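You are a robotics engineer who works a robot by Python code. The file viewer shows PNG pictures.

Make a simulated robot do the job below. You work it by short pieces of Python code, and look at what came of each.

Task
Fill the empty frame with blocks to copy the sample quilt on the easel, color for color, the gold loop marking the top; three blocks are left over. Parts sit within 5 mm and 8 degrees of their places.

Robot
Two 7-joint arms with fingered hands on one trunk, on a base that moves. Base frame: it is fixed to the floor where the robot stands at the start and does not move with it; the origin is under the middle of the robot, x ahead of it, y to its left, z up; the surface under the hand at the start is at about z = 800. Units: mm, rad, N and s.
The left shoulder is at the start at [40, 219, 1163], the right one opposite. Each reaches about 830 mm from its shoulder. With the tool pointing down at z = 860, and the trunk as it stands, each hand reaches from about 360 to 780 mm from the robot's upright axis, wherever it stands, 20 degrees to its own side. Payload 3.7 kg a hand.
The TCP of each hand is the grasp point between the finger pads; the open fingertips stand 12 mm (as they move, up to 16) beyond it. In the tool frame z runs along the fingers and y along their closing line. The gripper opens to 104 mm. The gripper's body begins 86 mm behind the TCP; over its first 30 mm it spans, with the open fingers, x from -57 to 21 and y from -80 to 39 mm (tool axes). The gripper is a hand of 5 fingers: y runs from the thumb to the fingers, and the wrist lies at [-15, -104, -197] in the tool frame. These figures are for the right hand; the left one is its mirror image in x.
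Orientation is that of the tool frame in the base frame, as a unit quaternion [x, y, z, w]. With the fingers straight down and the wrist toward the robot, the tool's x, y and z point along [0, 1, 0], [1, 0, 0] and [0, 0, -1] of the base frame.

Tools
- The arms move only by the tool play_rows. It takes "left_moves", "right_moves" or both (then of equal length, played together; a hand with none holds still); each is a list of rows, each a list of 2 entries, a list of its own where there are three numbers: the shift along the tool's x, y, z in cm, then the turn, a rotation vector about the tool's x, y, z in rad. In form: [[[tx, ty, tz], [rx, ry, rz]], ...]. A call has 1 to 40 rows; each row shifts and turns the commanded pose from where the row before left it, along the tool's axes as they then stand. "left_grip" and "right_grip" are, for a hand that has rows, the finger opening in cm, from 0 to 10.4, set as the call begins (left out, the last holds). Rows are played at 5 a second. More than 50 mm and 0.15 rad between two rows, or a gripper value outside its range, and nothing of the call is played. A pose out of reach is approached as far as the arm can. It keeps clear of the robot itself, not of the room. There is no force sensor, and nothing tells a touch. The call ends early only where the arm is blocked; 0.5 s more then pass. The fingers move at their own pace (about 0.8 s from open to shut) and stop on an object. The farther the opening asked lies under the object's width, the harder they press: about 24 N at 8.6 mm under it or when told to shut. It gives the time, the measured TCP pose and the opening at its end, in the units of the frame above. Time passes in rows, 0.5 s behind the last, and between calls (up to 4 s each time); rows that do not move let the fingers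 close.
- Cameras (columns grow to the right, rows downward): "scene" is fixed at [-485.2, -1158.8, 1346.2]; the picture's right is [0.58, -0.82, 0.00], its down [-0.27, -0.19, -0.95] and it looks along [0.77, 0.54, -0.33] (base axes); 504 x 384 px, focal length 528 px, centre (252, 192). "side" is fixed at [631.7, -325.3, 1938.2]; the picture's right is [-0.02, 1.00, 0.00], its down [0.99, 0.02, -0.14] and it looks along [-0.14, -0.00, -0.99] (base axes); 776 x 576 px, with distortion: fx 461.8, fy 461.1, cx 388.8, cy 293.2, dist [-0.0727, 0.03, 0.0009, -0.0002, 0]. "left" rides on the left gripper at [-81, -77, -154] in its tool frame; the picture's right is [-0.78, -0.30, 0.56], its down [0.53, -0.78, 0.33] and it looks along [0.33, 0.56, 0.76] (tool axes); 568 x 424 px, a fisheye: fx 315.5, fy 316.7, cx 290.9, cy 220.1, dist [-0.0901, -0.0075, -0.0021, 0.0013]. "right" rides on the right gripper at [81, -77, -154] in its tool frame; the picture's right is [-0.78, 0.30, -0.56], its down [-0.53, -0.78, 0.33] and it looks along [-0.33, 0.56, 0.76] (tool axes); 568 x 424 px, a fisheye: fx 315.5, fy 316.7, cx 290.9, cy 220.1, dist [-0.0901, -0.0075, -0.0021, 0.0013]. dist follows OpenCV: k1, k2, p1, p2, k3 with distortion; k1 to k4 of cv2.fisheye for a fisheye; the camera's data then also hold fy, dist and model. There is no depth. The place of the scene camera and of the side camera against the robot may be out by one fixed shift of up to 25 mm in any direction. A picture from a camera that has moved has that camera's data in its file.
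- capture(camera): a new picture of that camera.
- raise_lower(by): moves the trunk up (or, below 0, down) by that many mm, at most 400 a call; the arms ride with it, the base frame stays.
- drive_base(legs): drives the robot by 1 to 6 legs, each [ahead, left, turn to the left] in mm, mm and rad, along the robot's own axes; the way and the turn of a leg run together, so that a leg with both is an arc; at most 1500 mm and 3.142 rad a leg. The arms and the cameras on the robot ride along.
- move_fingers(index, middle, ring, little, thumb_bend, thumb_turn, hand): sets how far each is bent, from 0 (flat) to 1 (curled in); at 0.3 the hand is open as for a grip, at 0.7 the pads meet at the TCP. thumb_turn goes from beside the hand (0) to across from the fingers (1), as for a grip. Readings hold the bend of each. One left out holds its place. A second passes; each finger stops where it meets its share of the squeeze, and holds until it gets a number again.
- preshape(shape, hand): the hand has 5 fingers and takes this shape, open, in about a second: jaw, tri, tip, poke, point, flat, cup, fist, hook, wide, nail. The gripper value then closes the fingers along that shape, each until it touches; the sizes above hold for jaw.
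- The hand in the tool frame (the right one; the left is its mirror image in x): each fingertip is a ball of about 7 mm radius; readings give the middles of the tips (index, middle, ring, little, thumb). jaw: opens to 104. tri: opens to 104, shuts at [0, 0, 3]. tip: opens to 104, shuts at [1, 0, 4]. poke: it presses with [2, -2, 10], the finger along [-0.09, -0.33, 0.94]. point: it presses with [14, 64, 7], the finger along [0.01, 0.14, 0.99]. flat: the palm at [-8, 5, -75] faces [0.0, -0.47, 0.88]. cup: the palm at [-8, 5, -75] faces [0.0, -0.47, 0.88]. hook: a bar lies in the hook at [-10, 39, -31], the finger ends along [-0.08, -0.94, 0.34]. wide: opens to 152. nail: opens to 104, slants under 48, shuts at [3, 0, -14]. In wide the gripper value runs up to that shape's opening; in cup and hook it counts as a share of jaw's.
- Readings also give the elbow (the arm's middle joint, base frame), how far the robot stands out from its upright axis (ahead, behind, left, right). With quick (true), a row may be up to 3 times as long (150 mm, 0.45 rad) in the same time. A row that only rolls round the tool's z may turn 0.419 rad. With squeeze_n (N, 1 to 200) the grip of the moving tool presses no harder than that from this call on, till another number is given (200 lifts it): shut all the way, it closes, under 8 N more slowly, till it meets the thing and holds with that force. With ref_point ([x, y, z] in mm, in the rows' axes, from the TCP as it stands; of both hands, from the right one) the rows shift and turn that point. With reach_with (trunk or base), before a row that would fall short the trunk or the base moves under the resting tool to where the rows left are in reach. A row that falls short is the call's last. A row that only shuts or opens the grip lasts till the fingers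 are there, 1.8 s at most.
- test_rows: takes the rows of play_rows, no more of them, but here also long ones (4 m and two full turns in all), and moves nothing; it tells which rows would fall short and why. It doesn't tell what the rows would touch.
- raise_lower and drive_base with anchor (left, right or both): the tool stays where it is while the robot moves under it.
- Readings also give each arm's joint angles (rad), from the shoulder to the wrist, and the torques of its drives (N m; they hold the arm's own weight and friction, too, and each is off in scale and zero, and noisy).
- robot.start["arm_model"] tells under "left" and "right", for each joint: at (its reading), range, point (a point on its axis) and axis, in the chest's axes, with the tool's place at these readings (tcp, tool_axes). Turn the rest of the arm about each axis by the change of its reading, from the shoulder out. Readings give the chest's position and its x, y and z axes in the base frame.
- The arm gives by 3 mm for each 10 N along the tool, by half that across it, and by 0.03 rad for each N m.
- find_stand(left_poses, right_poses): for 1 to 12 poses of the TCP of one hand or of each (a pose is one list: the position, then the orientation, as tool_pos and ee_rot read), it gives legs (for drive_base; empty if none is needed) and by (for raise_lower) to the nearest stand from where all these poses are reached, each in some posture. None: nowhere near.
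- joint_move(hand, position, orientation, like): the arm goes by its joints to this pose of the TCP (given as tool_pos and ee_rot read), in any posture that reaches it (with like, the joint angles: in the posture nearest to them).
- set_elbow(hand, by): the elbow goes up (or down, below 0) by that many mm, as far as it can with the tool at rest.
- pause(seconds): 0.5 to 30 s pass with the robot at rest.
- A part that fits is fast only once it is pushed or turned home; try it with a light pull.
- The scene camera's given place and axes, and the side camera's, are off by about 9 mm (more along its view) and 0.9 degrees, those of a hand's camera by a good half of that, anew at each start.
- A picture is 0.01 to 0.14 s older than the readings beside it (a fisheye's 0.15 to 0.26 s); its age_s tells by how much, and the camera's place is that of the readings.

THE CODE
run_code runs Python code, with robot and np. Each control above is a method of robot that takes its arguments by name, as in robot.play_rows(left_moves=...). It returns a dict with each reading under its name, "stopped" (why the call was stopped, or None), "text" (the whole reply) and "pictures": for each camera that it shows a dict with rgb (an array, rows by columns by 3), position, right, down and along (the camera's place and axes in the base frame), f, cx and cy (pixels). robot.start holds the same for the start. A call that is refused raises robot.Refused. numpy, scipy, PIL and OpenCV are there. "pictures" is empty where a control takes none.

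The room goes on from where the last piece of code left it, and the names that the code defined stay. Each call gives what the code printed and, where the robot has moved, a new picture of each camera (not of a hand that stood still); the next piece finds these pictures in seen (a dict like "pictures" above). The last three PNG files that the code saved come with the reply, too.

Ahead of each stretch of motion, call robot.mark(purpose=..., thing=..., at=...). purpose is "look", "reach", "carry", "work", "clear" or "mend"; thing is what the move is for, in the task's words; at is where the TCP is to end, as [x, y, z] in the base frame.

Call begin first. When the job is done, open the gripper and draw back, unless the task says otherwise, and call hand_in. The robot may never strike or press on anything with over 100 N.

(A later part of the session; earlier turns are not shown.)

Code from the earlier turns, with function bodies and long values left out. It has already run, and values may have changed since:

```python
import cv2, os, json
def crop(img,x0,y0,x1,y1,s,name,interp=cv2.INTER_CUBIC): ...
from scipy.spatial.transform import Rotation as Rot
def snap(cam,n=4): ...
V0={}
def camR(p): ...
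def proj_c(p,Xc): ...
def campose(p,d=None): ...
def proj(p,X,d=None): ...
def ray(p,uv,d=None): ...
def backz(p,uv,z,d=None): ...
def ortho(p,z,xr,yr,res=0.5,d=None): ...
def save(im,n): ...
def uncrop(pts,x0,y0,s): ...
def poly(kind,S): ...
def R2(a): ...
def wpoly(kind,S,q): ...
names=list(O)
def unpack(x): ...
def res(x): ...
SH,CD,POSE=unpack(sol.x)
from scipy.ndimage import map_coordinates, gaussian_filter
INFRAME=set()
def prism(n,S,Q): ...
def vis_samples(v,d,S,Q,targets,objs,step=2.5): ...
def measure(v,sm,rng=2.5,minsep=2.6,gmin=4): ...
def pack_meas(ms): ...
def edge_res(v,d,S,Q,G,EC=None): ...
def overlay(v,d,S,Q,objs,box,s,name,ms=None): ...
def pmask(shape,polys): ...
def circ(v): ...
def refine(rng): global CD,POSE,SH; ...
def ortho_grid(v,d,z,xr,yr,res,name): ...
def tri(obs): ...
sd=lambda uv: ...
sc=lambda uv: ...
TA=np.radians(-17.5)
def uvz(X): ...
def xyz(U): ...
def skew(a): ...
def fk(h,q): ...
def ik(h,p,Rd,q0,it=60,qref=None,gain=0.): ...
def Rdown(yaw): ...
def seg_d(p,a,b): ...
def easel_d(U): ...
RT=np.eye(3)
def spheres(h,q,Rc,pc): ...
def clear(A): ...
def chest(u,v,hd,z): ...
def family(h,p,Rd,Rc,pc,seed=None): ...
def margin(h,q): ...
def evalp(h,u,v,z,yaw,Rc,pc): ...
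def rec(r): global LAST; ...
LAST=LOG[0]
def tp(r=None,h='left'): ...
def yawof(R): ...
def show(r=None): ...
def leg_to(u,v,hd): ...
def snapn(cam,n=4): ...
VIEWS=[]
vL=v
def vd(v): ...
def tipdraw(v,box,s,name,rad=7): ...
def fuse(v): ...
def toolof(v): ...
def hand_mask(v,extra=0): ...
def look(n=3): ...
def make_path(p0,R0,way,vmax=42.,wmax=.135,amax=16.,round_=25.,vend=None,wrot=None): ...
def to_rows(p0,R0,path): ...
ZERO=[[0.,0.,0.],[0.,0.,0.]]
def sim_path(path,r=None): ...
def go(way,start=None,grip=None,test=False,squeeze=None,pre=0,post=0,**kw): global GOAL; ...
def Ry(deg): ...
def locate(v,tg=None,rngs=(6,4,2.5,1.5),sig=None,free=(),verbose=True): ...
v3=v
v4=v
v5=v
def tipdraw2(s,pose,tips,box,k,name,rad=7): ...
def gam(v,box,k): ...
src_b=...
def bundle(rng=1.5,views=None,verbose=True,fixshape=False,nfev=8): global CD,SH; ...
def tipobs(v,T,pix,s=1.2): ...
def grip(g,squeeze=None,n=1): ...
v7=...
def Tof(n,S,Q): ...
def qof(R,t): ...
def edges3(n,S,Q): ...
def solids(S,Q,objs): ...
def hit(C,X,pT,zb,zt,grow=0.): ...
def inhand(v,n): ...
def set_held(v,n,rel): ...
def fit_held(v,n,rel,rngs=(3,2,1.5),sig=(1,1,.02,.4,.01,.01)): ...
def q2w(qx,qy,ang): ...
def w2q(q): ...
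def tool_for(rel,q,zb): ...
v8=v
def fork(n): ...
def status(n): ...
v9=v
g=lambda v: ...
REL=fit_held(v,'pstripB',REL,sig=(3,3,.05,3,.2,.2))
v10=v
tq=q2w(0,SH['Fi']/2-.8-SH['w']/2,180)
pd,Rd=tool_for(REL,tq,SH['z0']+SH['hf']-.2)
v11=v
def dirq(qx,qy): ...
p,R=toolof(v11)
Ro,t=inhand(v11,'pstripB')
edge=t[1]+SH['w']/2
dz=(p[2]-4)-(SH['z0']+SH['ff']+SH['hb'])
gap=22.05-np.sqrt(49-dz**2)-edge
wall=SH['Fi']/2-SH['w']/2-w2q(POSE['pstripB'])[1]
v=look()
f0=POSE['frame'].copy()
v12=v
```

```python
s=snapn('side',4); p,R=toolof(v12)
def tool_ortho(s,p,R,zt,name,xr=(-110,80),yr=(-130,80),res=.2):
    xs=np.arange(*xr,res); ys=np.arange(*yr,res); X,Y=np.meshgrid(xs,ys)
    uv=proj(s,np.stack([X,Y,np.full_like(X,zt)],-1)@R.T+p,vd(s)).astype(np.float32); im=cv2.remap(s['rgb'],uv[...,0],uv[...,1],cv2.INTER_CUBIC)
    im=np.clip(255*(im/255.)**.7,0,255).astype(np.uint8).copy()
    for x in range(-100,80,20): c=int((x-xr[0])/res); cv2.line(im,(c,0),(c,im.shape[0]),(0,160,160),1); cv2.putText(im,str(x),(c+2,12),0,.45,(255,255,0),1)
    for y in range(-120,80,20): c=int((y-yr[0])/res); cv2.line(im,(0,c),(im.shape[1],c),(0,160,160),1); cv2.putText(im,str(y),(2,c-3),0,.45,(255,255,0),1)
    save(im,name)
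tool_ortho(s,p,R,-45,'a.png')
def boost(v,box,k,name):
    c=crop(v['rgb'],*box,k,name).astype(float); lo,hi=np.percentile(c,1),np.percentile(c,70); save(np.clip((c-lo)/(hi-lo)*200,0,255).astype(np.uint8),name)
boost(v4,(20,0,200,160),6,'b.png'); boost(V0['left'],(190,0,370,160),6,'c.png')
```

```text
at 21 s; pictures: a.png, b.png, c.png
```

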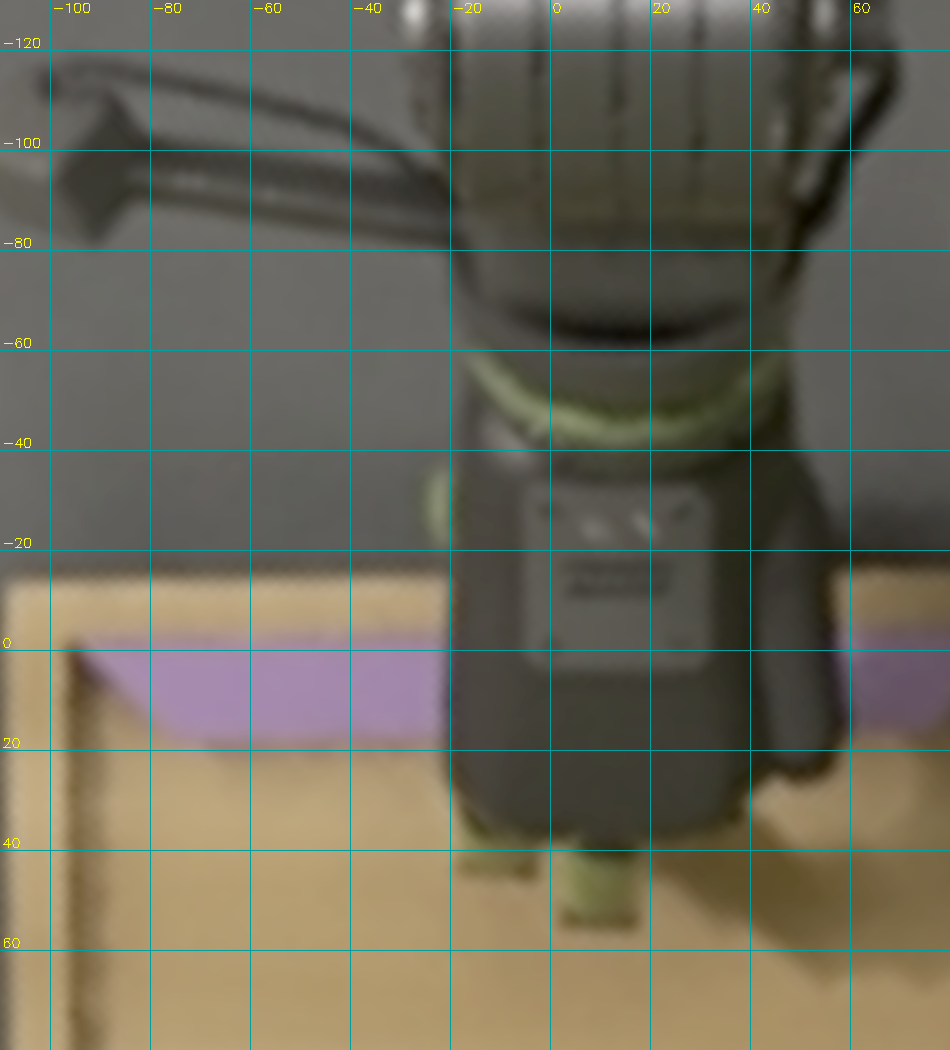

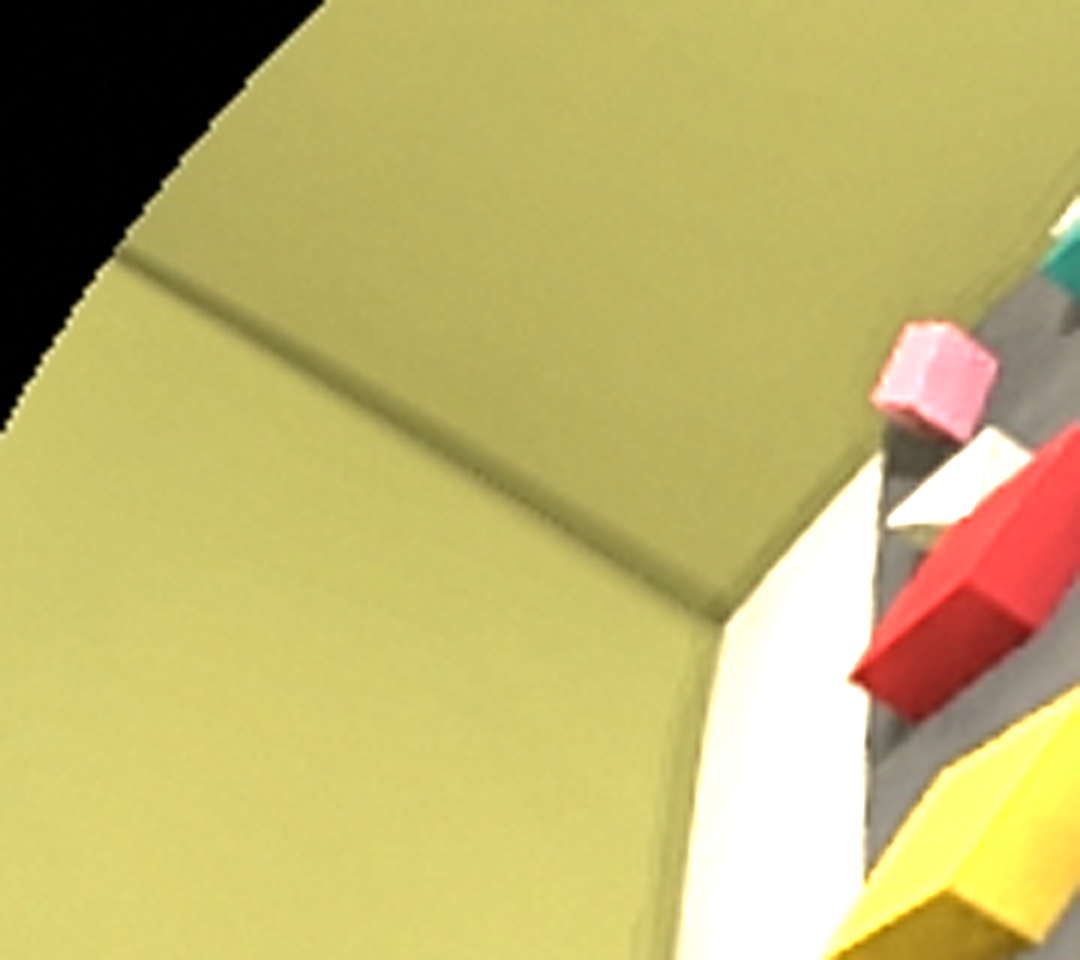

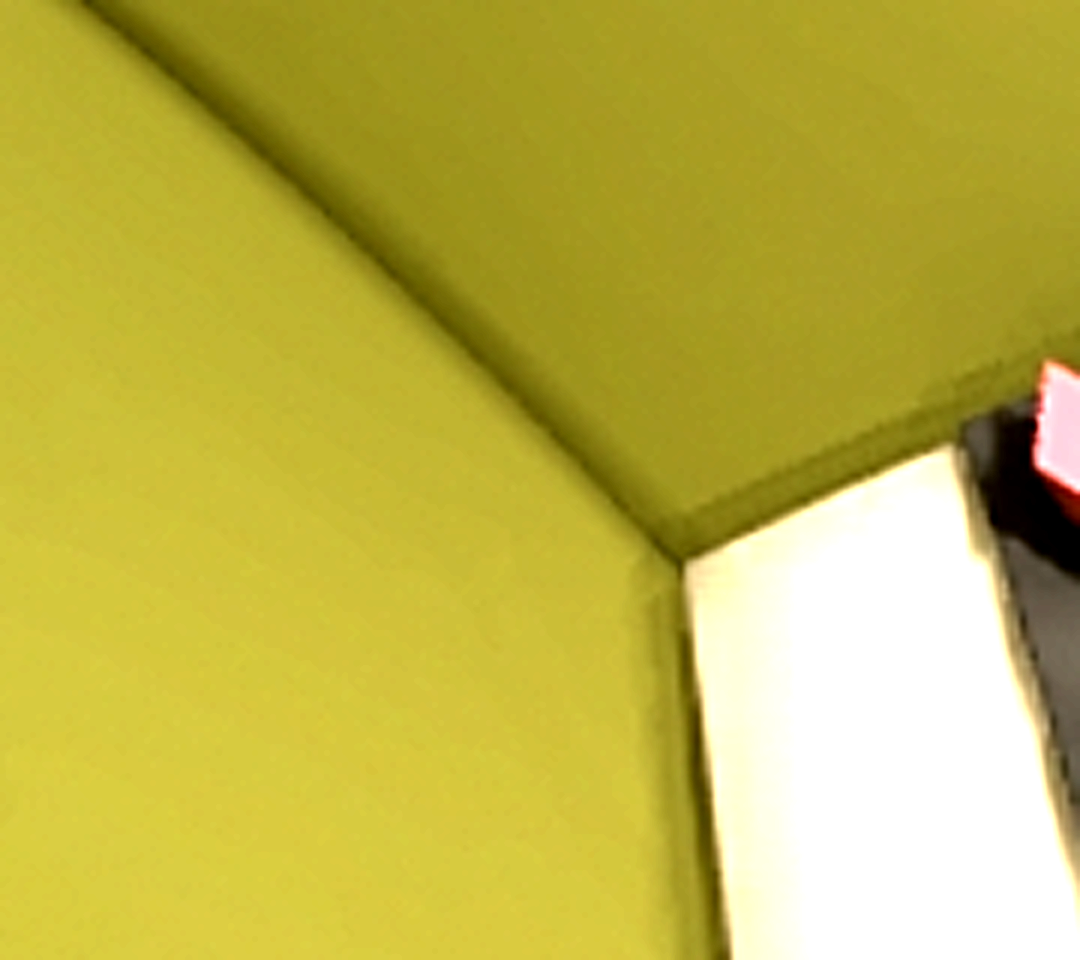

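```python
def vline_bearing(v,xy0,zs):
    """scan across the predicted corner line, return horizontal plane constraints at the darkest/strongest edge"""
    C=campose(v,vd(v))[1]; b=xy0-C[:2]; b/=np.linalg.norm(b); n=np.array([-b[1],b[0]]); os_=np.arange(-30,30,.5); im=v['avg'].mean(2); pr=[]
    for z in zs:
        uv=proj(v,np.c_[xy0+os_[:,None]*n,np.full(len(os_),z)],vd(v)).astype(np.float32); a=cv2.remap(im,uv[None,:,0],uv[None,:,1],cv2.INTER_CUBIC)[0]; pr.append(a/a.mean())
    pr=gaussian_filter(np.mean(pr,0),1.5); k=pr.argmin(); g_=np.gradient(pr); return n,n@xy0+os_[k],os_[k],os_[g_.argmax()],os_[g_.argmin()]
c0=xyz([975,330,0])[:2]; L=[]
for v,zs in [(V0['side'],np.arange(830,930,4)),(V0['scene'],np.arange(860,1200,5)),(V0['left'],np.arange(850,1020,4)),(v4,np.arange(850,1000,4)),(v3,np.arange(850,1000,4))]:
    o=vline_bearing(v,c0,zs); L.append(o); print(v['cam'],o[0],o[2:])
X=np.linalg.lstsq(np.array([l[0] for l in L]),np.array([l[1] for l in L]),rcond=None)[0]; print('corner',uvz([*X,0]),[round(l[0]@X-l[1],1) for l in L])
print('table corner',[uvz(backz(w,uv,SH['z0']-3,vd(w))[0]) for w,uv in[(V0['left'],uncrop([(686,568)],190,0,6)),(v4,uncrop([(726,626)],20,0,6))]])
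a=lambda p:uncrop(p,150,275,7); b=lambda p:uncrop(p,80,140,4); sd=lambda uv:(V0['side'],CD['side'],uv); sc=lambda uv:(V0['scene'],CD['scene'],uv)
EP={}
for nm,p_,q_ in [('top back +v',(822,355),(912,36)),('top front +v',(792,417),(930,15)),('top back -v',(95,73),(1203,125)),('top front -v',(57,127),(1226,97)),('foot +v',(918,272),(908,427)),('foot -v',(553,130),(1072,516)),('bottom front -v',(212,520),(1335,397))]:
    X,e=tri([sd(a(p_)),sc(b(q_))]); EP[nm]=uvz(X); print(nm,uvz(X),e)
for n in names: print(n,uvz(np.r_[POSE[n][:2],0])[:2].round(1),round(np.degrees(POSE[n][2]-TA),1),end='; ')
boost(V0['side'],(0,250,200,400),6,'a.png')
```

```text
side [-0.659  0.752] (np.float64(-8.0), np.float64(-5.5), np.float64(-14.0))
scene [-0.614  0.79 ] (np.float64(-9.5), np.float64(-6.5), np.float64(-15.0))
left [-0.101  0.995] (np.float64(-13.5), np.float64(-11.0), np.float64(-15.0))
left [-0.174  0.985] (np.float64(-12.5), np.float64(-10.0), np.float64(-20.0))
left [-0.168  0.986] (np.float64(-13.0), np.float64(-10.0), np.float64(-20.0))
corner [976.433 316.196   0.   ] [np.float64(-0.4), np.float64(0.5), np.float64(0.3), np.float64(-0.4), np.float64(0.1)]
table corner [array([941.87 , 301.019, 805.79 ]), array([926.654, 291.737, 805.79 ])]
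top back +v [ 727.186 -350.677 1038.83 ] [0.5, 0.5]
top front +v [ 744.637 -348.974 1048.858] [0.7, 0.7]
top back -v [ 719.101 -577.025 1037.916] [0.4, 0.4]
top front -v [ 736.832 -575.817 1049.234] [0.7, 0.7]
foot +v [ 693.525 -392.107  808.846] [0.6, 0.6]
foot -v [ 687.317 -532.834  807.842] [0.1, 0.1]
bottom front -v [ 849.711 -579.993  851.101] [1.2, 1.2]
pinkA [ 473.3 -565.3] -3.7; pstripA [ 532.2 -516.6] -1.8; blueS [ 429.2 -458. ] -90.1; greenA [ 486.1 -457.5] -92.3; greenB [ 438.6 -382.5] -132.6; tealA [ 594.5 -562.5] 181.5; creamA [ 547.7 -443.9] -105.1; orange [ 529.9 -372.9] -7.0; blueD [ 630.1 -458.5] -14.2; ptriA [ 638.  -392.8] -32.6; wstripA [ 909.  -443.7] -90.7; ptriB [425.2 -49.9] 183.1; pstripB [ 689.2 -113.8] 248.1; yellowA [519.8 -20.6] -48.9; redA [490.2 125.4] 53.8; wstripB [659.4  75.2] -1.3; yellowB [615.7 147.5] 88.4; redB [718.  140.1] 95.8; creamB [794.1  49.7] -0.7; wtriA [782.9 152.5] -147.4; tealB [862.4  67.1] -77.5; pinkB [887.5 162.3] 3.7; wtriB [916.4  75.2] -92.6; frame [ 772.7 -147.8] -21.7;
at 21 s; pictures: a.png
```

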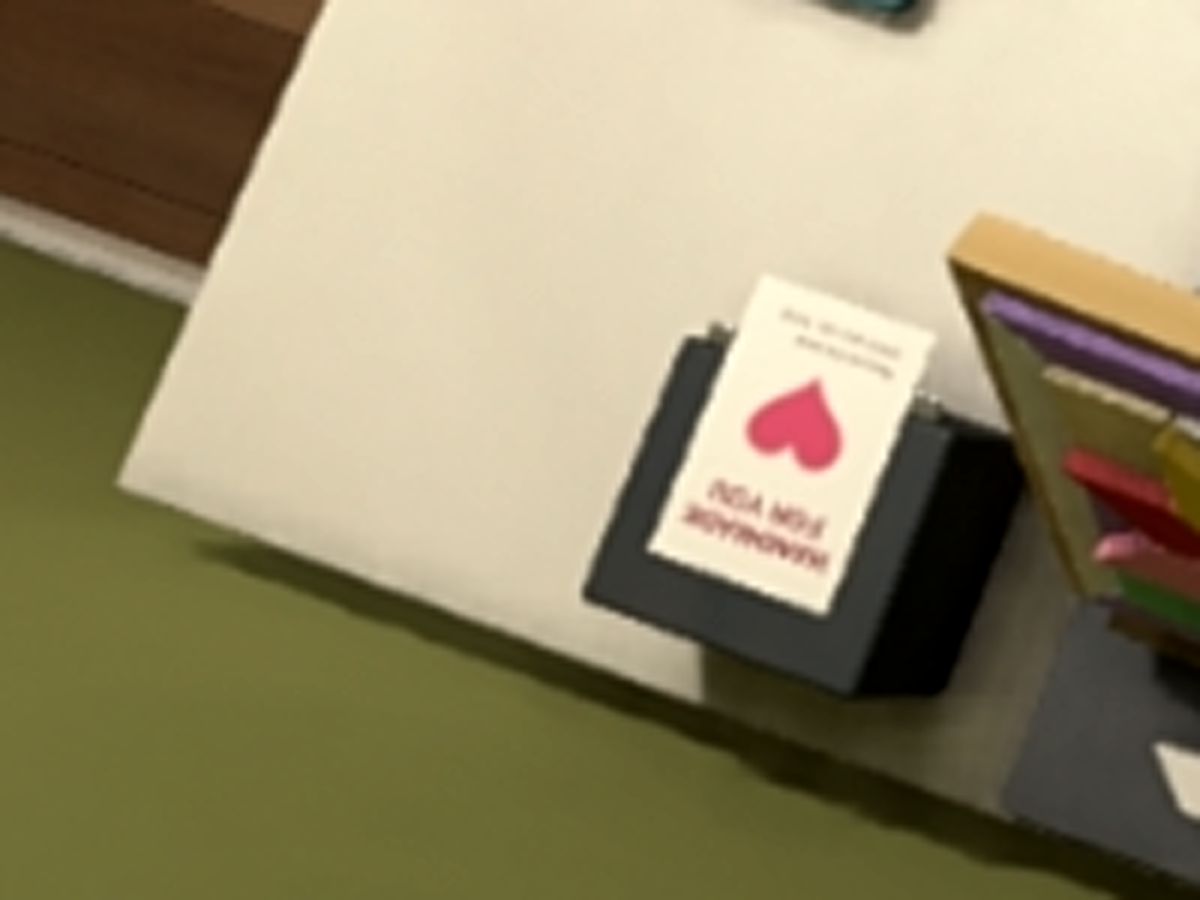

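```python
from scipy.spatial import cKDTree
print('skirting',[uvz(backz(V0['side'],uncrop([p_],0,250,6),z,CD['side'])[0]).round() for p_ in [(0,238),(188,305)] for z in(60,100)])
A_=EP['top front -v']; ex=EP['top front +v']-A_; ex[2]=0; ex/=np.linalg.norm(ex); ey=EP['bottom front -v']-A_; ey-=ex*(ey@ex); ey/=np.linalg.norm(ey); nz=np.cross(ey,ex); nz*=np.sign(nz[2])
def boxpts(o,ax,lo,hi,st=4):
    g=np.stack(np.meshgrid(*[np.linspace(l,h,int((h-l)/st)+2) for l,h in zip(lo,hi)]),-1).reshape(-1,3); return o+g@np.array(ax)
pts=[boxpts(A_,[ex,ey,nz],[0,0,-22],[228,228,0]),boxpts(A_,[ex,ey,nz],[12,12,0],[216,216,5]),boxpts(A_,[ex,ey,nz],[34,34,0],[194,194,17.5]),boxpts(A_,[ex,ey,nz],[96,-22,-14],[132,0,-8])]
eu=np.array([ex[1],-ex[0],0]); pts.append(boxpts(np.r_[A_[:2],808],[eu,ex,[0,0,1]],[85,10,0],[118,218,35]))
for f in('foot +v','foot -v'):
    F=EP[f]; top=F+eu*50+[0,0,200]; b2=F+eu*135
    for a in np.linspace(0,1,55):
        for b in np.linspace(0,1-a,max(2,int(36*(1-a)))):
            for dv_ in(-4,4): pts.append((F+a*(top-F)+b*(b2-F)+ex*dv_)[None])
EPTS=np.concatenate(pts); ETREE=cKDTree(EPTS); WU,WV=973,318
def hand_spheres(w=40):
    k=.25*(w-30)
    return np.array([[15,-104,-197,56],[15,-71,-153,41],[15,-50,-128,34],[-2,-15,-103,19],[38,-15,-100,19],[-3,20,-84,18],[18,21,-84,18],[46,12,-76,13],[15,-55,-115,26],[-6,-28,-85,17],[-3,-35,-55,14],[0,-w/2-17,-14,9],[10,48+k,-42,8.5],[-10,38+k,-33,8.5],[10,w/2+22,-14,8],[-10,w/2+19,-12,8],[30,28,-42,9],[46,20,-42,9],[-88,-86,-165,20],[-50,-84,-158,10]],float)
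HS=hand_spheres(40)
def clear(A):
    U=A[:,:3]@RT.T; r=A[:,3]
    tb=np.hypot(np.maximum(0,350-U[:7,0]),np.maximum(0,U[:7,2]-835))-r[:7]
    return dict(far=(WU-U[:,0]-r).min(),left=(WV-U[:,1]-r).min(),easel=(ETREE.query(U)[0]-r).min(),table=tb.min())
s=V0['scene']; im=crop(s['rgb'],290,130,430,280,7,'a.png').copy()
for u in (proj(s,EPTS[::7]@RT,CD['scene'])-[290,130]+.5)*7: cv2.circle(im,(int(u[0]),int(u[1])),1,(0,255,255),-1)
save(im,'a.png')
def uv_of(n): return uvz(np.r_[POSE[n][:2],0])[:2]
def uv_q(qx,qy): return uvz(np.r_[q2w(qx,qy,0)[:2],0])[:2]
dia=lambda a:(43.5*np.cos(np.radians(a)),43.5*np.sin(np.radians(a)))
PLAN=[('wstripB',-91,(-90,0),-111.7),('pstripA',-92,(0,-90),-21.7),(np.array([909,-250.]),0,(90,0),-111.7),
('ptriB',-87,(69,0),-111.7),('ptriA',27,(-69,0),38),('wtriB',25,(0,69),6),('wtriA',100,(0,-69),-44),
('creamB',-1,(57,-57),-21.7),('greenB',-43,(-57,-57),-21.7),('greenA',-92,(57,57),-111.7),('creamA',-105,(-57,57),-111.7),
('tealB',-10,dia(-112.5),-21.7),('pinkB',66,dia(22.5),23),('redB',-17,dia(-22.5),-21.7),('yellowB',-24,dia(-67.5),-21.7),('redA',-14,dia(157.5),-21.7),('yellowA',-116,dia(112.5),-66),('tealA',-66,dia(67.5),-66),('pinkA',-71,dia(-157.5),-66)]
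def sim_seq(stand,q,plan=PLAN,verbose=True):
    Rc,pc=chest(*stand); p,R,_,_=fk('left',q); p=Rc@p+pc; yaw=np.degrees(yawof(Rc@R)-TA)
    for n,y1,slot,y2 in plan:
        for uv,yw,z in[(uv_of(n) if isinstance(n,str) else n,y1,824),(uv_q(*slot),y2,846)]:
            tgt=xyz([*uv,z]); cl={}; mg=9; ok=True
            for t in list(np.linspace(.1,1,10))+[2]:
                pp=p+(tgt-p)*min(t,1); pp[2]=885 if t<=1 else z
                q,o=ik('left',Rc.T@(pp-pc),Rc.T@Ry(yaw+(yw-yaw)*min(t,1)),q); ok&=o; mg=min(mg,margin('left',q)); A=spheres('left',q,Rc,pc)
                for k,x in clear(A).items(): cl[k]=min(cl.get(k,999),int(x))
            p=tgt; yaw=yw; print(n if z==824 else '   place',yw,'OK' if ok else 'FAIL',round(mg,2),{k:x for k,x in cl.items() if x<45},q.round(2),uvz(A[3,:3]).round())
def sim_drive(A,B,q,pose):
    for t in np.linspace(0,1,12):
        Rc,pc=chest(*(np.array(A)+(np.array(B)-A)*t)); q,ok=ik('left',Rc.T@(pose[0]-pc),Rc.T@pose[1],q)
    A_=spheres('left',q,Rc,pc); print('after drive',ok,q.round(2),clear(A_),uvz(A_[3,:3]).round()); return q
SB=(92,-200,-45,1162)
qB=sim_drive((-29,-230,-25,1162),SB,np.array(LAST['left_joint angles']),(xyz([682,-109,895]),Ry(-22)))
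sim_seq(SB,qB)
```

```text
skirting [array([  972., -1768.,    60.]), array([  966., -1732.,   100.]), array([  971., -1615.,    60.]), array([  966., -1583.,   100.])]
after drive True [-0.25  0.76  0.62  2.16  0.7  -1.55  0.36] {'far': np.float64(231.932920132302), 'left': np.float64(135.5351048377457), 'easel': np.float64(215.92787532759877), 'table': np.float64(40.45152438307173)} [407. 116. 941.]
wstripB -91 OK 0.23 {'table': 41} [-0.56  0.85  1.    1.4   1.58 -1.68 -1.47] [384. 173. 990.]
   place -111.7 OK 0.26 {} [ 0.63  0.94 -0.32  1.14  1.57 -1.53 -1.3 ] [ 545.   16. 1018.]
pstripA -92 OK 0.47 {'easel': 20} [ 0.71  0.42 -0.71  1.56  0.86 -1.23 -0.16] [ 503. -132.  949.]
   place -21.7 OK 0.64 {'easel': -4} [ 0.46  0.97 -0.19  1.32  0.75 -1.12  0.33] [ 529.   42. 1006.]
[ 909. -250.] 0 OK 0.73 {'far': 5, 'easel': 19} [ 0.86  0.67 -0.39  0.85  0.34 -1.13  0.67] [ 555.  -81. 1012.]
   place -111.7 OK 0.2 {'far': 14} [ 0.89  1.02 -0.31  0.46  1.45 -1.75 -1.89] [ 566.   17. 1069.]
ptriB -87 FAIL 0.03 {} [-0.94  0.22  0.96  2.44  1.42 -1.48 -1.07] [165. 159. 971.]
   place -111.7 OK 0.07 {} [ 0.79  1.06 -0.39  0.62  1.62 -1.69 -1.78] [ 559.   32. 1062.]
ptriA 27 FAIL 0.03 {'easel': 14} [ 1.14  0.58 -1.39  1.55  0.68 -1.87  2.14] [ 565. -136. 1050.]
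   place 38 OK 0.03 {'easel': -7} [ 1.1   1.08 -1.32  1.65  0.76 -1.71  2.01] [ 573.   13. 1090.]
wtriB 25 OK 0.3 {'far': 6, 'easel': 22} [ 0.98  1.36 -1.35  0.87  1.14 -0.78  1.01] [ 543.   95. 1118.]
   place 6 OK 0.42 {'far': 26} [ 0.98  1.56 -1.4   2.05  0.67 -1.19  1.68] [ 514.  139. 1152.]
wtriA 100 OK 0.32 {} [ 0.98  1.48 -1.42  1.09  1.19 -1.52  2.23] [ 527.  122. 1137.]
   place -44 OK 0.39 {} [ 1.07  1.33 -1.33  1.29  1.56 -0.66 -0.05] [ 550.   85. 1121.]
creamB -1 OK 0.71 {} [ 1.    1.77 -1.61  1.58  1.   -0.5   1.08] [ 473.  178. 1184.]
   place -21.7 OK 0.74 {} [ 1.05  1.43 -1.36  1.39  1.21 -0.67  0.57] [ 536.  109. 1134.]
greenB -43 OK 0.11 {} [ 0.99  0.74 -1.53  2.3   0.37 -1.59  1.57] [ 562.  -77. 1026.]
   place -21.7 OK 0.14 {} [ 1.09  1.27 -1.34  1.55  0.92 -0.88  0.92] [ 557.   69. 1114.]
greenA -92 OK 0.52 {'easel': 32} [ 1.11  0.79 -1.46  1.89  0.98 -0.85  0.37] [ 576.  -71. 1059.]
   place -111.7 OK 0.51 {} [ 1.06  1.45 -1.4   1.12  2.35 -1.28 -1.74] [ 533.  115. 1137.]
creamA -105 OK 0.6 {} [ 1.2   0.85 -1.51  1.66  1.49 -0.76 -0.31] [ 583.  -60. 1081.]
   place -111.7 OK 0.66 {} [ 1.09  1.39 -1.39  1.41  2.2  -1.08 -1.41] [ 542.   99. 1130.]
tealB -10 OK 0.66 {} [ 0.87  1.6  -1.44  1.14  1.72 -0.43  0.18] [ 507.  148. 1157.]
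   place -21.7 OK 0.88 {} [ 0.97  1.38 -1.25  1.59  0.96 -0.81  0.87] [ 541.   99. 1123.]
pinkB 66 OK 0.61 {'far': 20} [ 0.94  1.29 -1.24  0.65  1.02 -1.14  1.5 ] [ 550.   79. 1105.]
   place 23 OK 0.62 {'far': 40} [ 0.94  1.44 -1.27  1.77  0.75 -1.31  1.72] [ 533.  113. 1131.]
redB -17 OK 0.43 {'left': 31} [ 1.1   2.03 -1.88  1.6   2.   -0.2  -0.24] [ 402.  217. 1212.]
   place -21.7 OK 0.46 {'left': 43} [ 0.42  1.51 -0.75  1.61  1.05 -0.71  0.75] [ 517.  134. 1138.]
yellowB -24 OK 0.25 {'left': 41} [ 0.81  2.19 -1.95  1.86  0.97  0.19  0.71] [ 375.  211. 1272.]
   place -21.7 OK 0.28 {} [ 0.42  1.36 -0.6   1.54  0.99 -0.85  0.68] [ 526.  114. 1098.]
redA -14 FAIL 0.03 {'left': 20} [ 1.13  2.54 -2.25  2.26 -0.3  -0.15  1.74] [ 247.  232. 1258.]
   place -21.7 FAIL 0.03 {} [-0.74  1.97  0.07  1.86  0.74 -0.56  1.58] [ 551.   67. 1240.]
yellowA -116 OK 0.3 {} [-0.1   2.07 -1.11  2.01  0.11  0.63  0.54] [ 494.  117. 1298.]
   place -66 OK 0.32 {} [-0.65  2.11 -0.31  1.66  0.52  0.3   1.26] [ 548.   47. 1276.]
tealA -66 FAIL 0.03 {'easel': -16} [-1.12  2.54  0.72  1.48  1.05 -0.38  1.28] [ 571. -125. 1265.]
   place -66 FAIL 0.03 {'easel': 8} [-0.42  1.28  0.33  1.59  1.63 -0.91 -0.58] [ 479.  158. 1075.]
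pinkA -71 FAIL 0.03 {} [-1.12  2.54  0.82  1.78  0.74 -0.62  1.62] [ 570. -126. 1267.]
   place -66 FAIL 0.03 {'easel': 30} [-0.98  2.43 -0.32  1.44  1.11  0.56  1.03] [ 571.  -66. 1279.]
at 21 s; pictures: a.png
```

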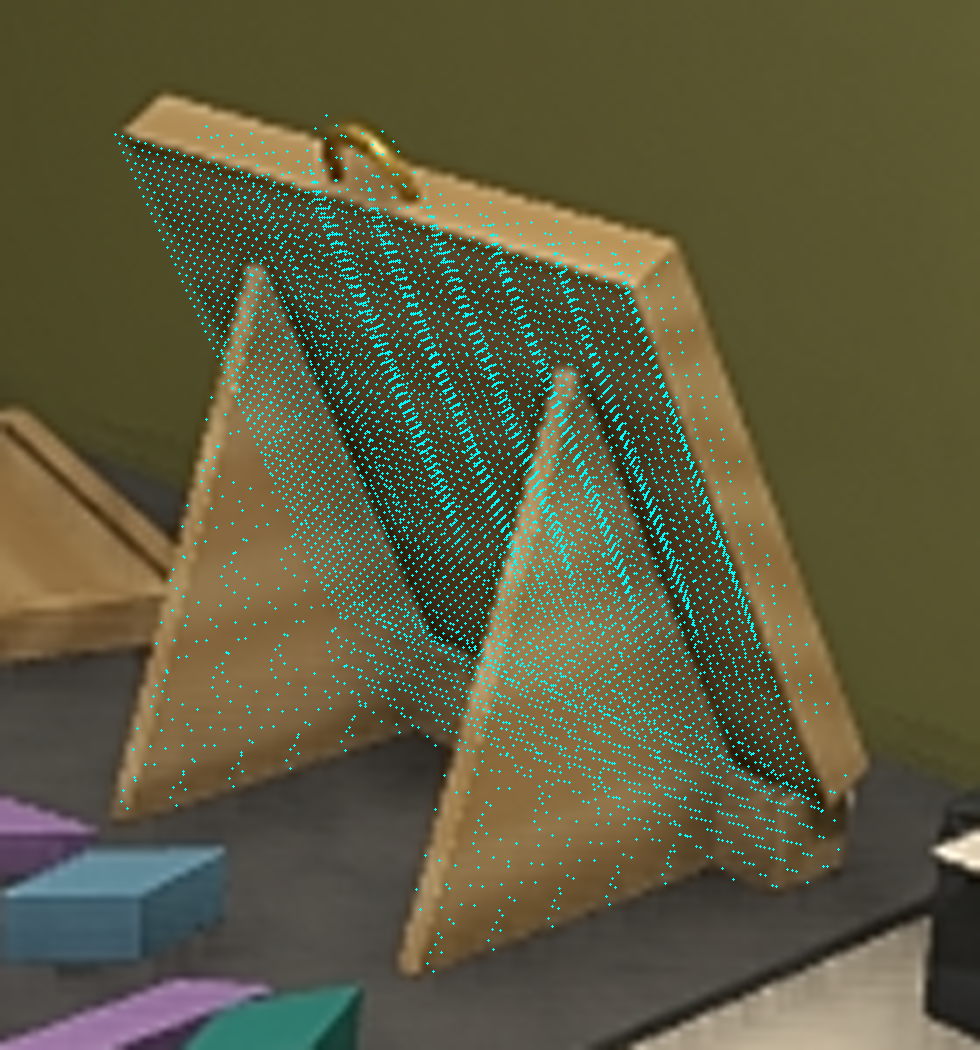

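```python
VS_LOOSE=np.r_[[2.]*3,[.004]*3]
for w in (vL,v3,v4,v5,v8): w['vs']=VS_LOOSE
src_b=src_b.replace("np.tile(VS,len(hv))]","np.concatenate([views[i].get('vs',VS) for i in hv])]"); exec(src_b)
VS=np.r_[[.7]*3,[.0015]*3]
VIEWS+= [v11,v12] if False else [v12]; fork('pstripB')
def play(paths,start,grip=None,post=2,pre=0,squeeze=None):
    global GOAL
    rows=[ZERO]*pre+to_rows(*start,paths)+[ZERO]*post; a=dict(left_moves=rows)
    if grip is not None: a['left_grip']=float(grip)
    if squeeze is not None: a['squeeze_n']=squeeze
    r=rec(robot.play_rows(**a)); GOAL=paths[-1]
    if r['stopped']: print('STOPPED',r['text'])
    return r
p,R=toolof(v12); p1=p+dirq(0,1.7); p2=p+dirq(0,-2)+[0,0,6]
path=[(p1,R),(p1,R)]+make_path(p1,R,[(p2,R),(p2+[0,0,48],R)],amax=10,round_=6)
robot.mark(purpose='clear',thing='purple border strip',at=[*path[-1][0].round()])
play(path,(p,R),post=0); show()
robot.mark(purpose='reach',thing='white border strip',at=[*POSE['wstripB'][:2].round(),822])
leg=leg_to(90,-200,-45); print(leg)
r=rec(robot.drive_base(legs=[leg],anchor='left')); show()
```

```text
t 22.9 stopped None | tcp [ 618.8 -310.4  896.5] uvz [ 683.5 -110.   896.5] yaw -22.44 tilt [ 0.91 -0.33] w 29.6
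  q [ 0.72  0.65 -0.17  1.36  0.63 -1.38  0.04] elbow [340.  45. 984.] base [ -29. -230.] -25.0 chest z 1162.8 {'far': 230, 'left': 205, 'easel': 215, 'table': 82}
  tips [[-8.6, 22.0, 4.1], [9.4, 22.1, 3.9], [24.7, -7.5, -54.7], [35.9, -8.9, -62.3], [0.2, -23.9, 3.2]] [0.58, 0.59, 0.95, 0.96, 0.59, 1.0]
[81.07004400989678, 93.61241704166234, -0.34883078249645605]
t 26.5 stopped None | tcp [ 619.  -309.9  898.3] uvz [ 683.5 -109.4  898.3] yaw -22.55 tilt [ 0.82 -0.13] w 29.6
  q [-0.21  0.74  0.62  2.14  0.68 -1.58  0.32] elbow [404. 107. 939.] base [  83. -201.] -44.9 chest z 1163.8 {'far': 230, 'left': 142, 'easel': 216, 'table': 38}
  tips [[-8.6, 22.0, 4.1], [9.4, 22.1, 3.9], [24.7, -7.5, -54.7], [35.9, -8.9, -62.3], [0.2, -23.9, 3.2]] [0.58, 0.59, 0.95, 0.96, 0.59, 1.0]
at 26 s; pictures: scene, right, left, side
```

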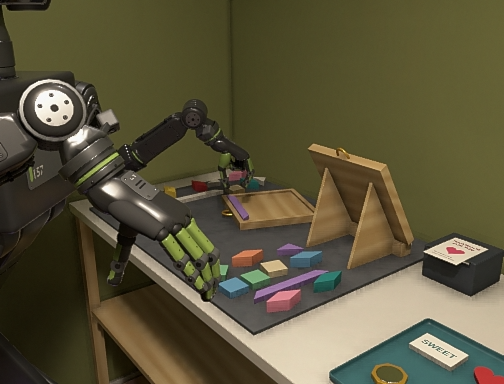

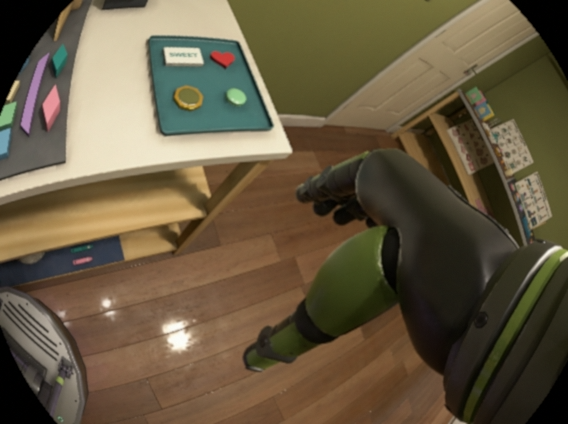

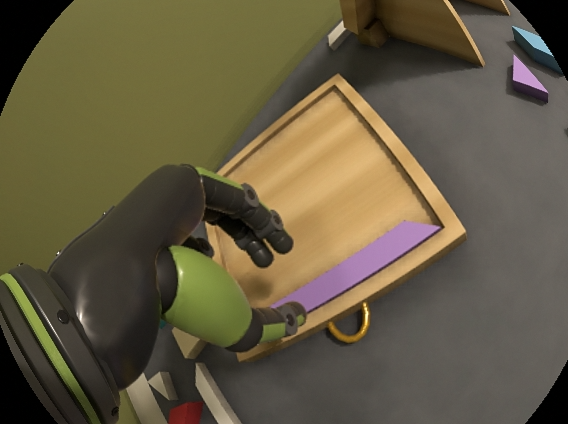

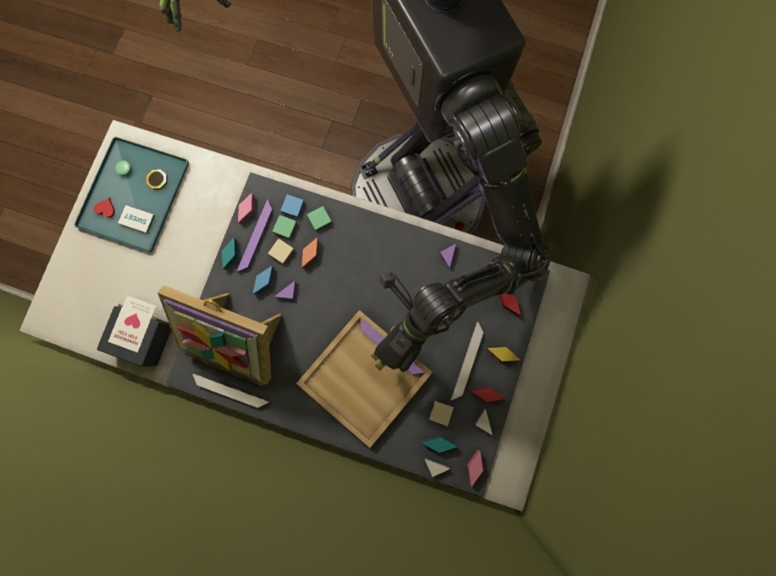

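```python
HELD=None
def view(free=(),extra=(),skip=('wstripA',),rngs=(5,3,2,1.5),held=True,verbose=False,rel_sig=(2,2,.05,2,.1,.1)):
    """picture from the left hand; fit the hand's pose, then the free objects, then the held one"""
    global CUR,REL
    v=look(); v['objs']=list(names); C=v['position']
    if HELD: set_held(v,HELD,REL)
    near=[n for n in names if np.linalg.norm(POSE[n][:2]-C[:2])<430 and n!=HELD and n not in skip]+list(extra)
    v['tg']=[n for n in near if n not in free]
    for rng in rngs:
        if HELD: set_held(v,HELD,REL)
        locate(v,rngs=(rng,),verbose=False)
    v['tg']=list(dict.fromkeys(near+list(free)))
    if free:
        q0={n:POSE[n].copy() for n in free}; locate(v,rngs=rngs,free=free,verbose=False)
        for n in free: d=POSE[n]-q0[n]; print('  ',n,'moved',d[:2].round(2),np.degrees(d[2]).round(2))
    G=pack_meas(measure(v,vis_samples(v,vd(v),SH,POSE,v['tg'],v['objs']),1.5))
    st={n:(len(g[0]),round(float(np.median(np.abs(edge_res(v,vd(v),SH,POSE,{n:g})))),2)) for n,g in G.items()}
    print(' dv',v['dv'][:3].round(1),(v['dv'][3:]*1000).round(1),st if verbose else {n:s for n,s in st.items() if s[1]>.2 or n in free},'n',sum(s[0] for s in st.values()))
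    if HELD and held: REL=fit_held(v,HELD,REL,rngs=(5,3,2,1.5),sig=rel_sig)
    CUR=v; return v
def ov(box=(150,60,520,400),k=4,name='a.png'): overlay(CUR,vd(CUR),SH,POSE,names,box,k,name)
def keep():
    """store the current view for the calibration"""
    VIEWS.append(CUR)
    if HELD: fork(HELD)
def err():
    p,R=toolof(CUR); print(' track err',(p-GOAL[0]).round(2),(Rot.from_matrix(R@GOAL[1].T).as_rotvec()*1000).round(1),'tq',LAST['left_joint torques'][3:6])
def grasp_pose(n,lyaw,off=(0,0),h=14.2):
    """tool y along the block's local direction lyaw (deg); off in the block's frame"""
    q=POSE[n]; R=Rdown(q[2]+np.radians(lyaw)); return np.r_[q[:2]+R2(q[2])@off,SH['z0']+h]+R@[0,.5,0],R
def tyaw(R): return round(float((np.degrees(yawof(R)-TA)+180)%360-180),1)
v=view(free=['pstripB','frame'],verbose=True); status('pstripB')
pg,Rg=grasp_pose('wstripB',-90); print(uvz(pg),tyaw(Rg))
ph=pg+[0,0,30]; way=[(ph+[0,0,35],Rg),(ph,Rg)]
go(way,start=toolof(CUR),test=True,round_=30,vend=8)
```

```text
pstripB moved [-0.37  0.27] 0.26
   frame moved [-0.08 -0.1 ] 0.01
 dv [ 0.9 -1.4 -0.5] [0.  1.2 1.3] {'blueD': (47, 0.13), 'ptriA': (58, 0.09), 'pstripB': (71, 0.11), 'wstripB': (54, 0.04), 'redB': (29, 0.1), 'creamB': (26, 0.12), 'wtriA': (39, 0.06), 'frame': (247, 0.1)} n 571
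  pstripB quilt [   0.8    90.6  -179.97] bottom 15.4 tilt None
[659.415  74.651 822.99 ] -91.3
14 rows every row is in reach (np.True_, 0.21, {'far': 231, 'left': 78, 'easel': 215, 'table': 39}, array([-0.52,  0.87,  1.05,  1.42,  1.56, -1.76, -1.42]))
at 26 s; pictures: scene, side
```

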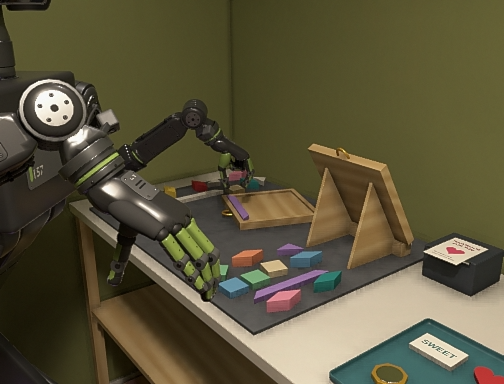

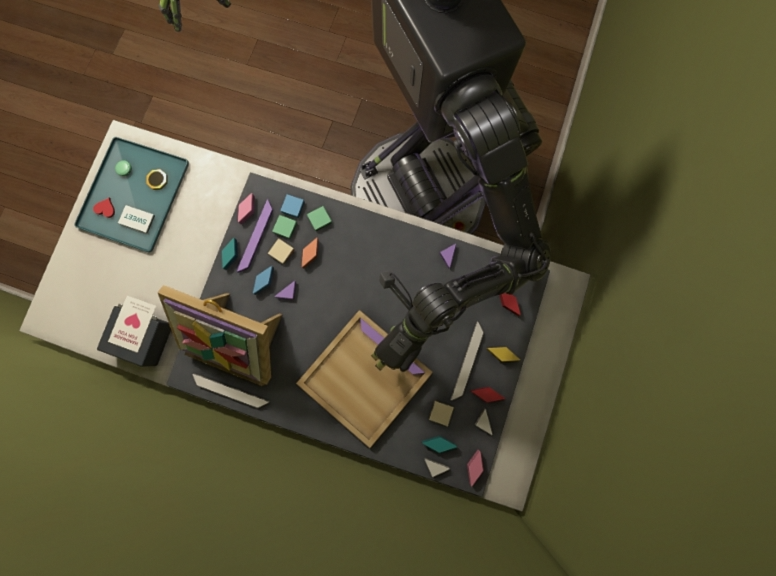

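```python
robot.mark(purpose='reach',thing='white border strip',at=[*pg.round()])
go(way,start=toolof(CUR),round_=30,vend=8,post=2,grip=3.4); show()
view(verbose=True); err(); keep()
for k in range(2): bundle(1.5,verbose=k==1)
ov()
```

```text
t 30.5 stopped None | tcp [ 652.6 -125.8  852.6] uvz [660.2  76.3 852.6] yaw -91.14 tilt [0.02 0.11] w 32.9
  q [-0.61  0.91  1.04  1.4   1.64 -1.69 -1.44] elbow [ 386.  181. 1010.] base [  82. -201.] -44.9 chest z 1163.4 {'far': 240, 'left': 70, 'easel': 386, 'table': 106}
  tips [[-9.2, 24.3, 4.5], [8.8, 24.1, 3.9], [24.7, -7.5, -54.7], [35.9, -8.9, -62.3], [-0.4, -24.6, 2.7]] [0.57, 0.57, 0.95, 0.96, 0.58, 1.0]
 dv [ 0.7  2.1 -1.4] [-0.9  1.1  0. ] {'ptriB': (64, 0.11), 'pstripB': (59, 0.21), 'yellowA': (128, 0.1), 'redA': (119, 0.13), 'wstripB': (107, 0.08), 'yellowB': (161, 0.11), 'redB': (75, 0.07), 'creamB': (29, 0.16), 'wtriA': (12, 0.07), 'tealB': (39, 0.06), 'wtriB': (13, 0.12), 'frame': (221, 0.14)} n 1027
 track err [ 1.63  2.88 -0.36] [-4.1  1.5  1.1] tq [3.77, 0.81, 0.09]
{'z0': 809.74, 'sd': 45.01, 'hd': 23.4, 'ss': 45.46, 'hs': 15.23, 'st': 44.91, 'ht': 15.47, 'L': 199.75, 'w': 21.43, 'hb': 11.38, 'Fo': 227.18, 'Fi': 202.49, 'hf': 21.67, 'ff': 15.22}
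 med [0.09, 0.09, 0.08, 0.13, 0.08, 0.11, 0.08, 0.08, 0.09, 0.09, 0.09, 0.09, 0.09] left [ 6.87  0.09 -2.99] [-4.8 -4.5 -2.2] sd z0 0.66 frame [ 690.48 -373.42] -39.16
 tips [ 0.  -0.3  0.4  0.1  0.2  0.6 -1.4 -0.8  0.4  0.2  1.1  0.4 -1.2 -0.7  0.2  1.   0.5  0.9 -0.9  0.7  0.5  1.   1.2 -0.8 -0.2 -0.5]
at 30 s; pictures: scene, left, side, a.png
```

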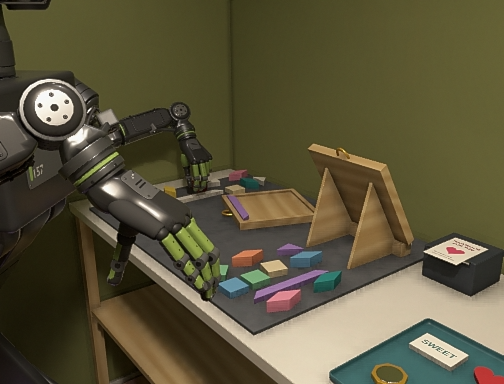

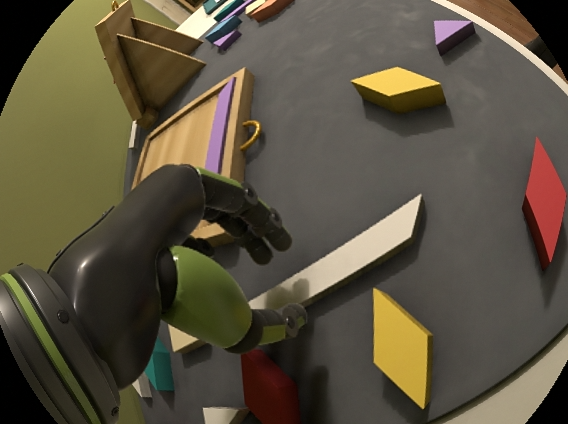

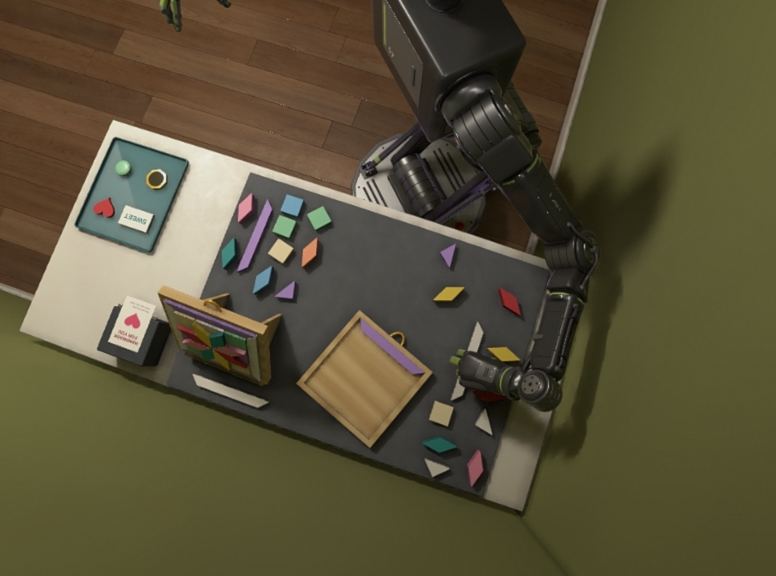

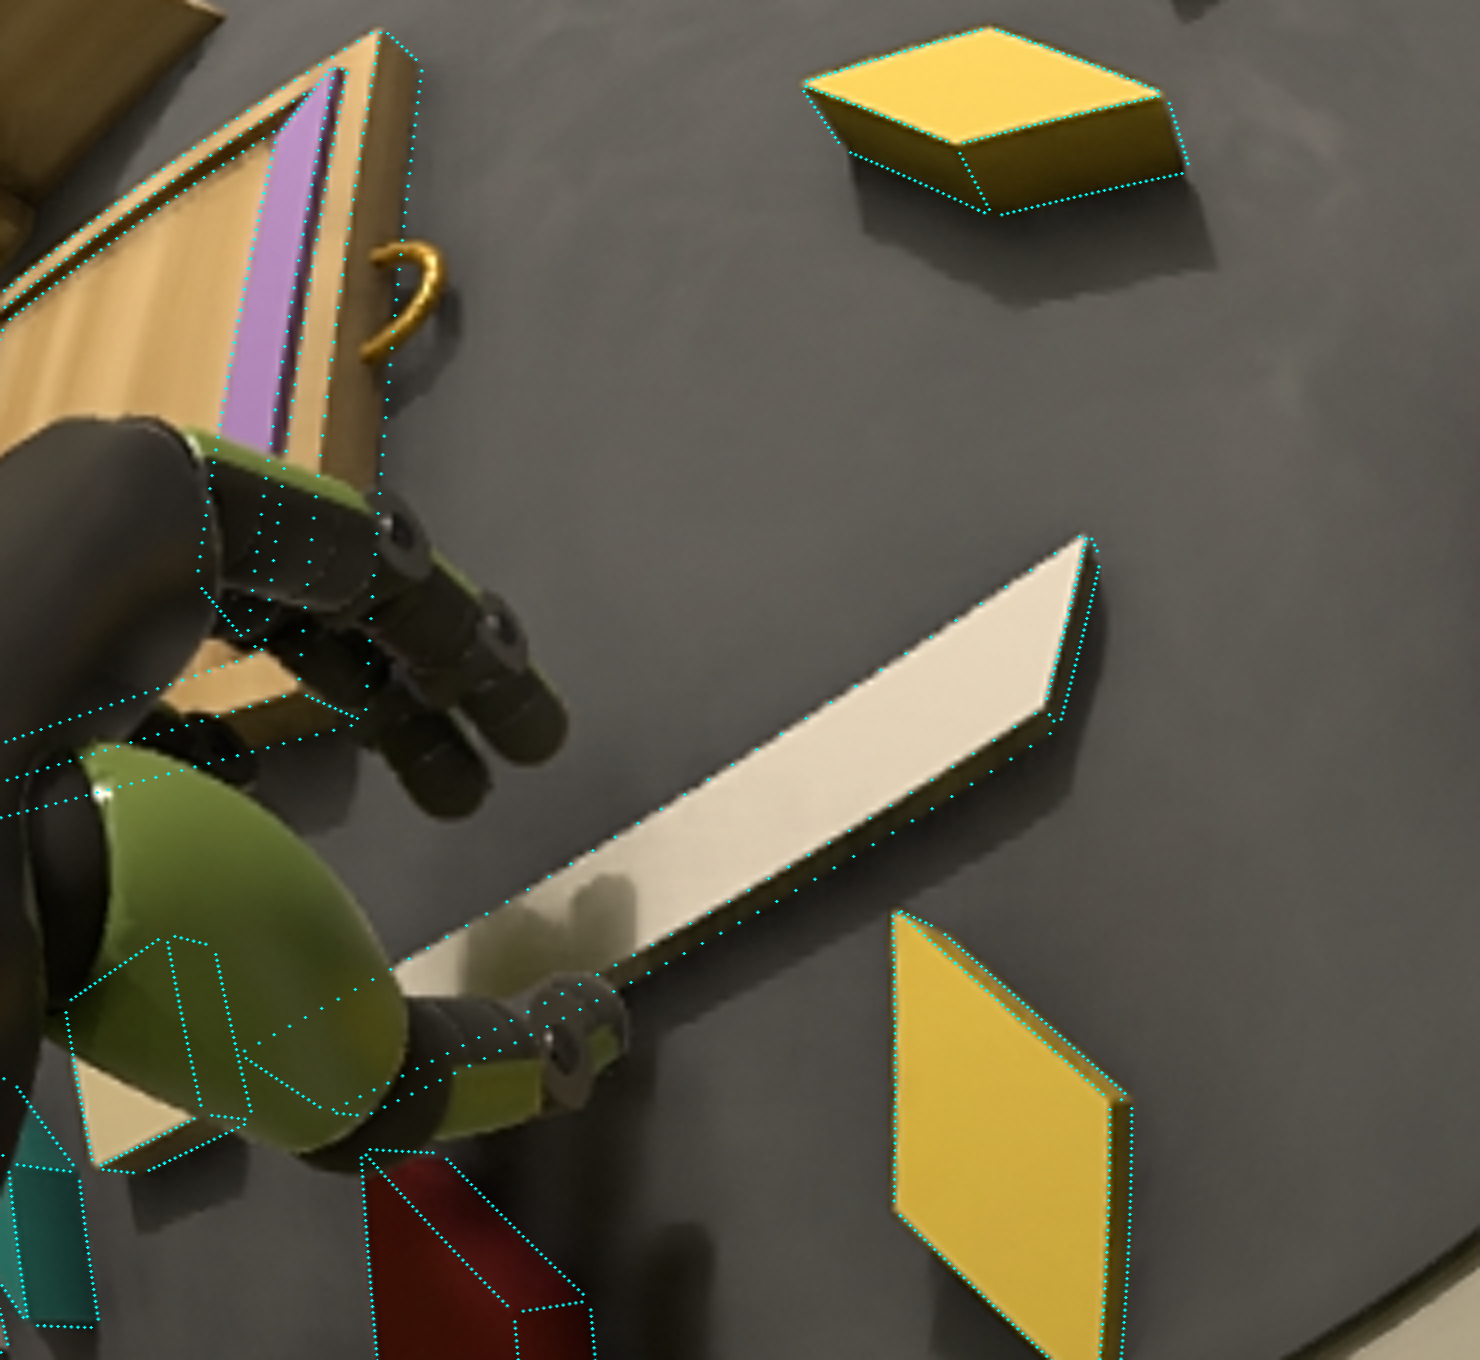

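```python
w=dict(v7); w['objs']=list(v5['objs']); w['tg']=[n for n in v5['tg'] if n!='pstripB_0']; locate(w,rngs=(3,1.5),verbose=False)
print('grip height used before',toolof(w)[0][2]-SH['z0'],'pressing',toolof(v5)[0][2]-SH['z0'])
HS0=toolof(w)[0][2]-SH['z0']+1.0
def pick(n,pg,Rg,squeeze=8,close=True):
    global HELD,REL
    go([(pg,Rg)],start=toolof(CUR),amax=8,vend=5,post=1); print(' tq',LAST['left_joint torques'][3:6],'z',round(tp()[0][2]-SH['z0'],1))
    if not close: return
    grip(0,squeeze); fork(n); view(free=[n]); err(); REL=inhand(CUR,n); HELD=n
    print(' width',LAST['left_width'],'tips',np.array(LAST['left_fingertips'])[[0,1,4]].tolist(),'rel',REL[1].round(2))
pg,Rg=grasp_pose('wstripB',-90,h=HS0); pick('wstripB',pg,Rg); ov()
```

```text
grip height used before 12.289936293030678 pressing 11.784117434732366
 tq [3.7, 0.78, -0.06] z 13.0
   wstripB moved [-0.26 -1.08] -0.24
 dv [ 0.5  0.4 -0.7] [-1.  -0.5 -0.9] {'wstripB': (102, 0.14), 'wtriB': (4, 0.54)} n 963
 track err [-0.69 -1.62  0.14] [-3.3  2.1  0.7] tq [3.75, 0.79, 0.05]
 width 17.2 tips [[-8.6, 16.0, 4.3], [8.3, 15.5, 4.4], [-0.1, -15.5, 3.2]] rel [ 0.25 -1.2  13.43]
at 33 s; pictures: scene, left, side, a.png
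```

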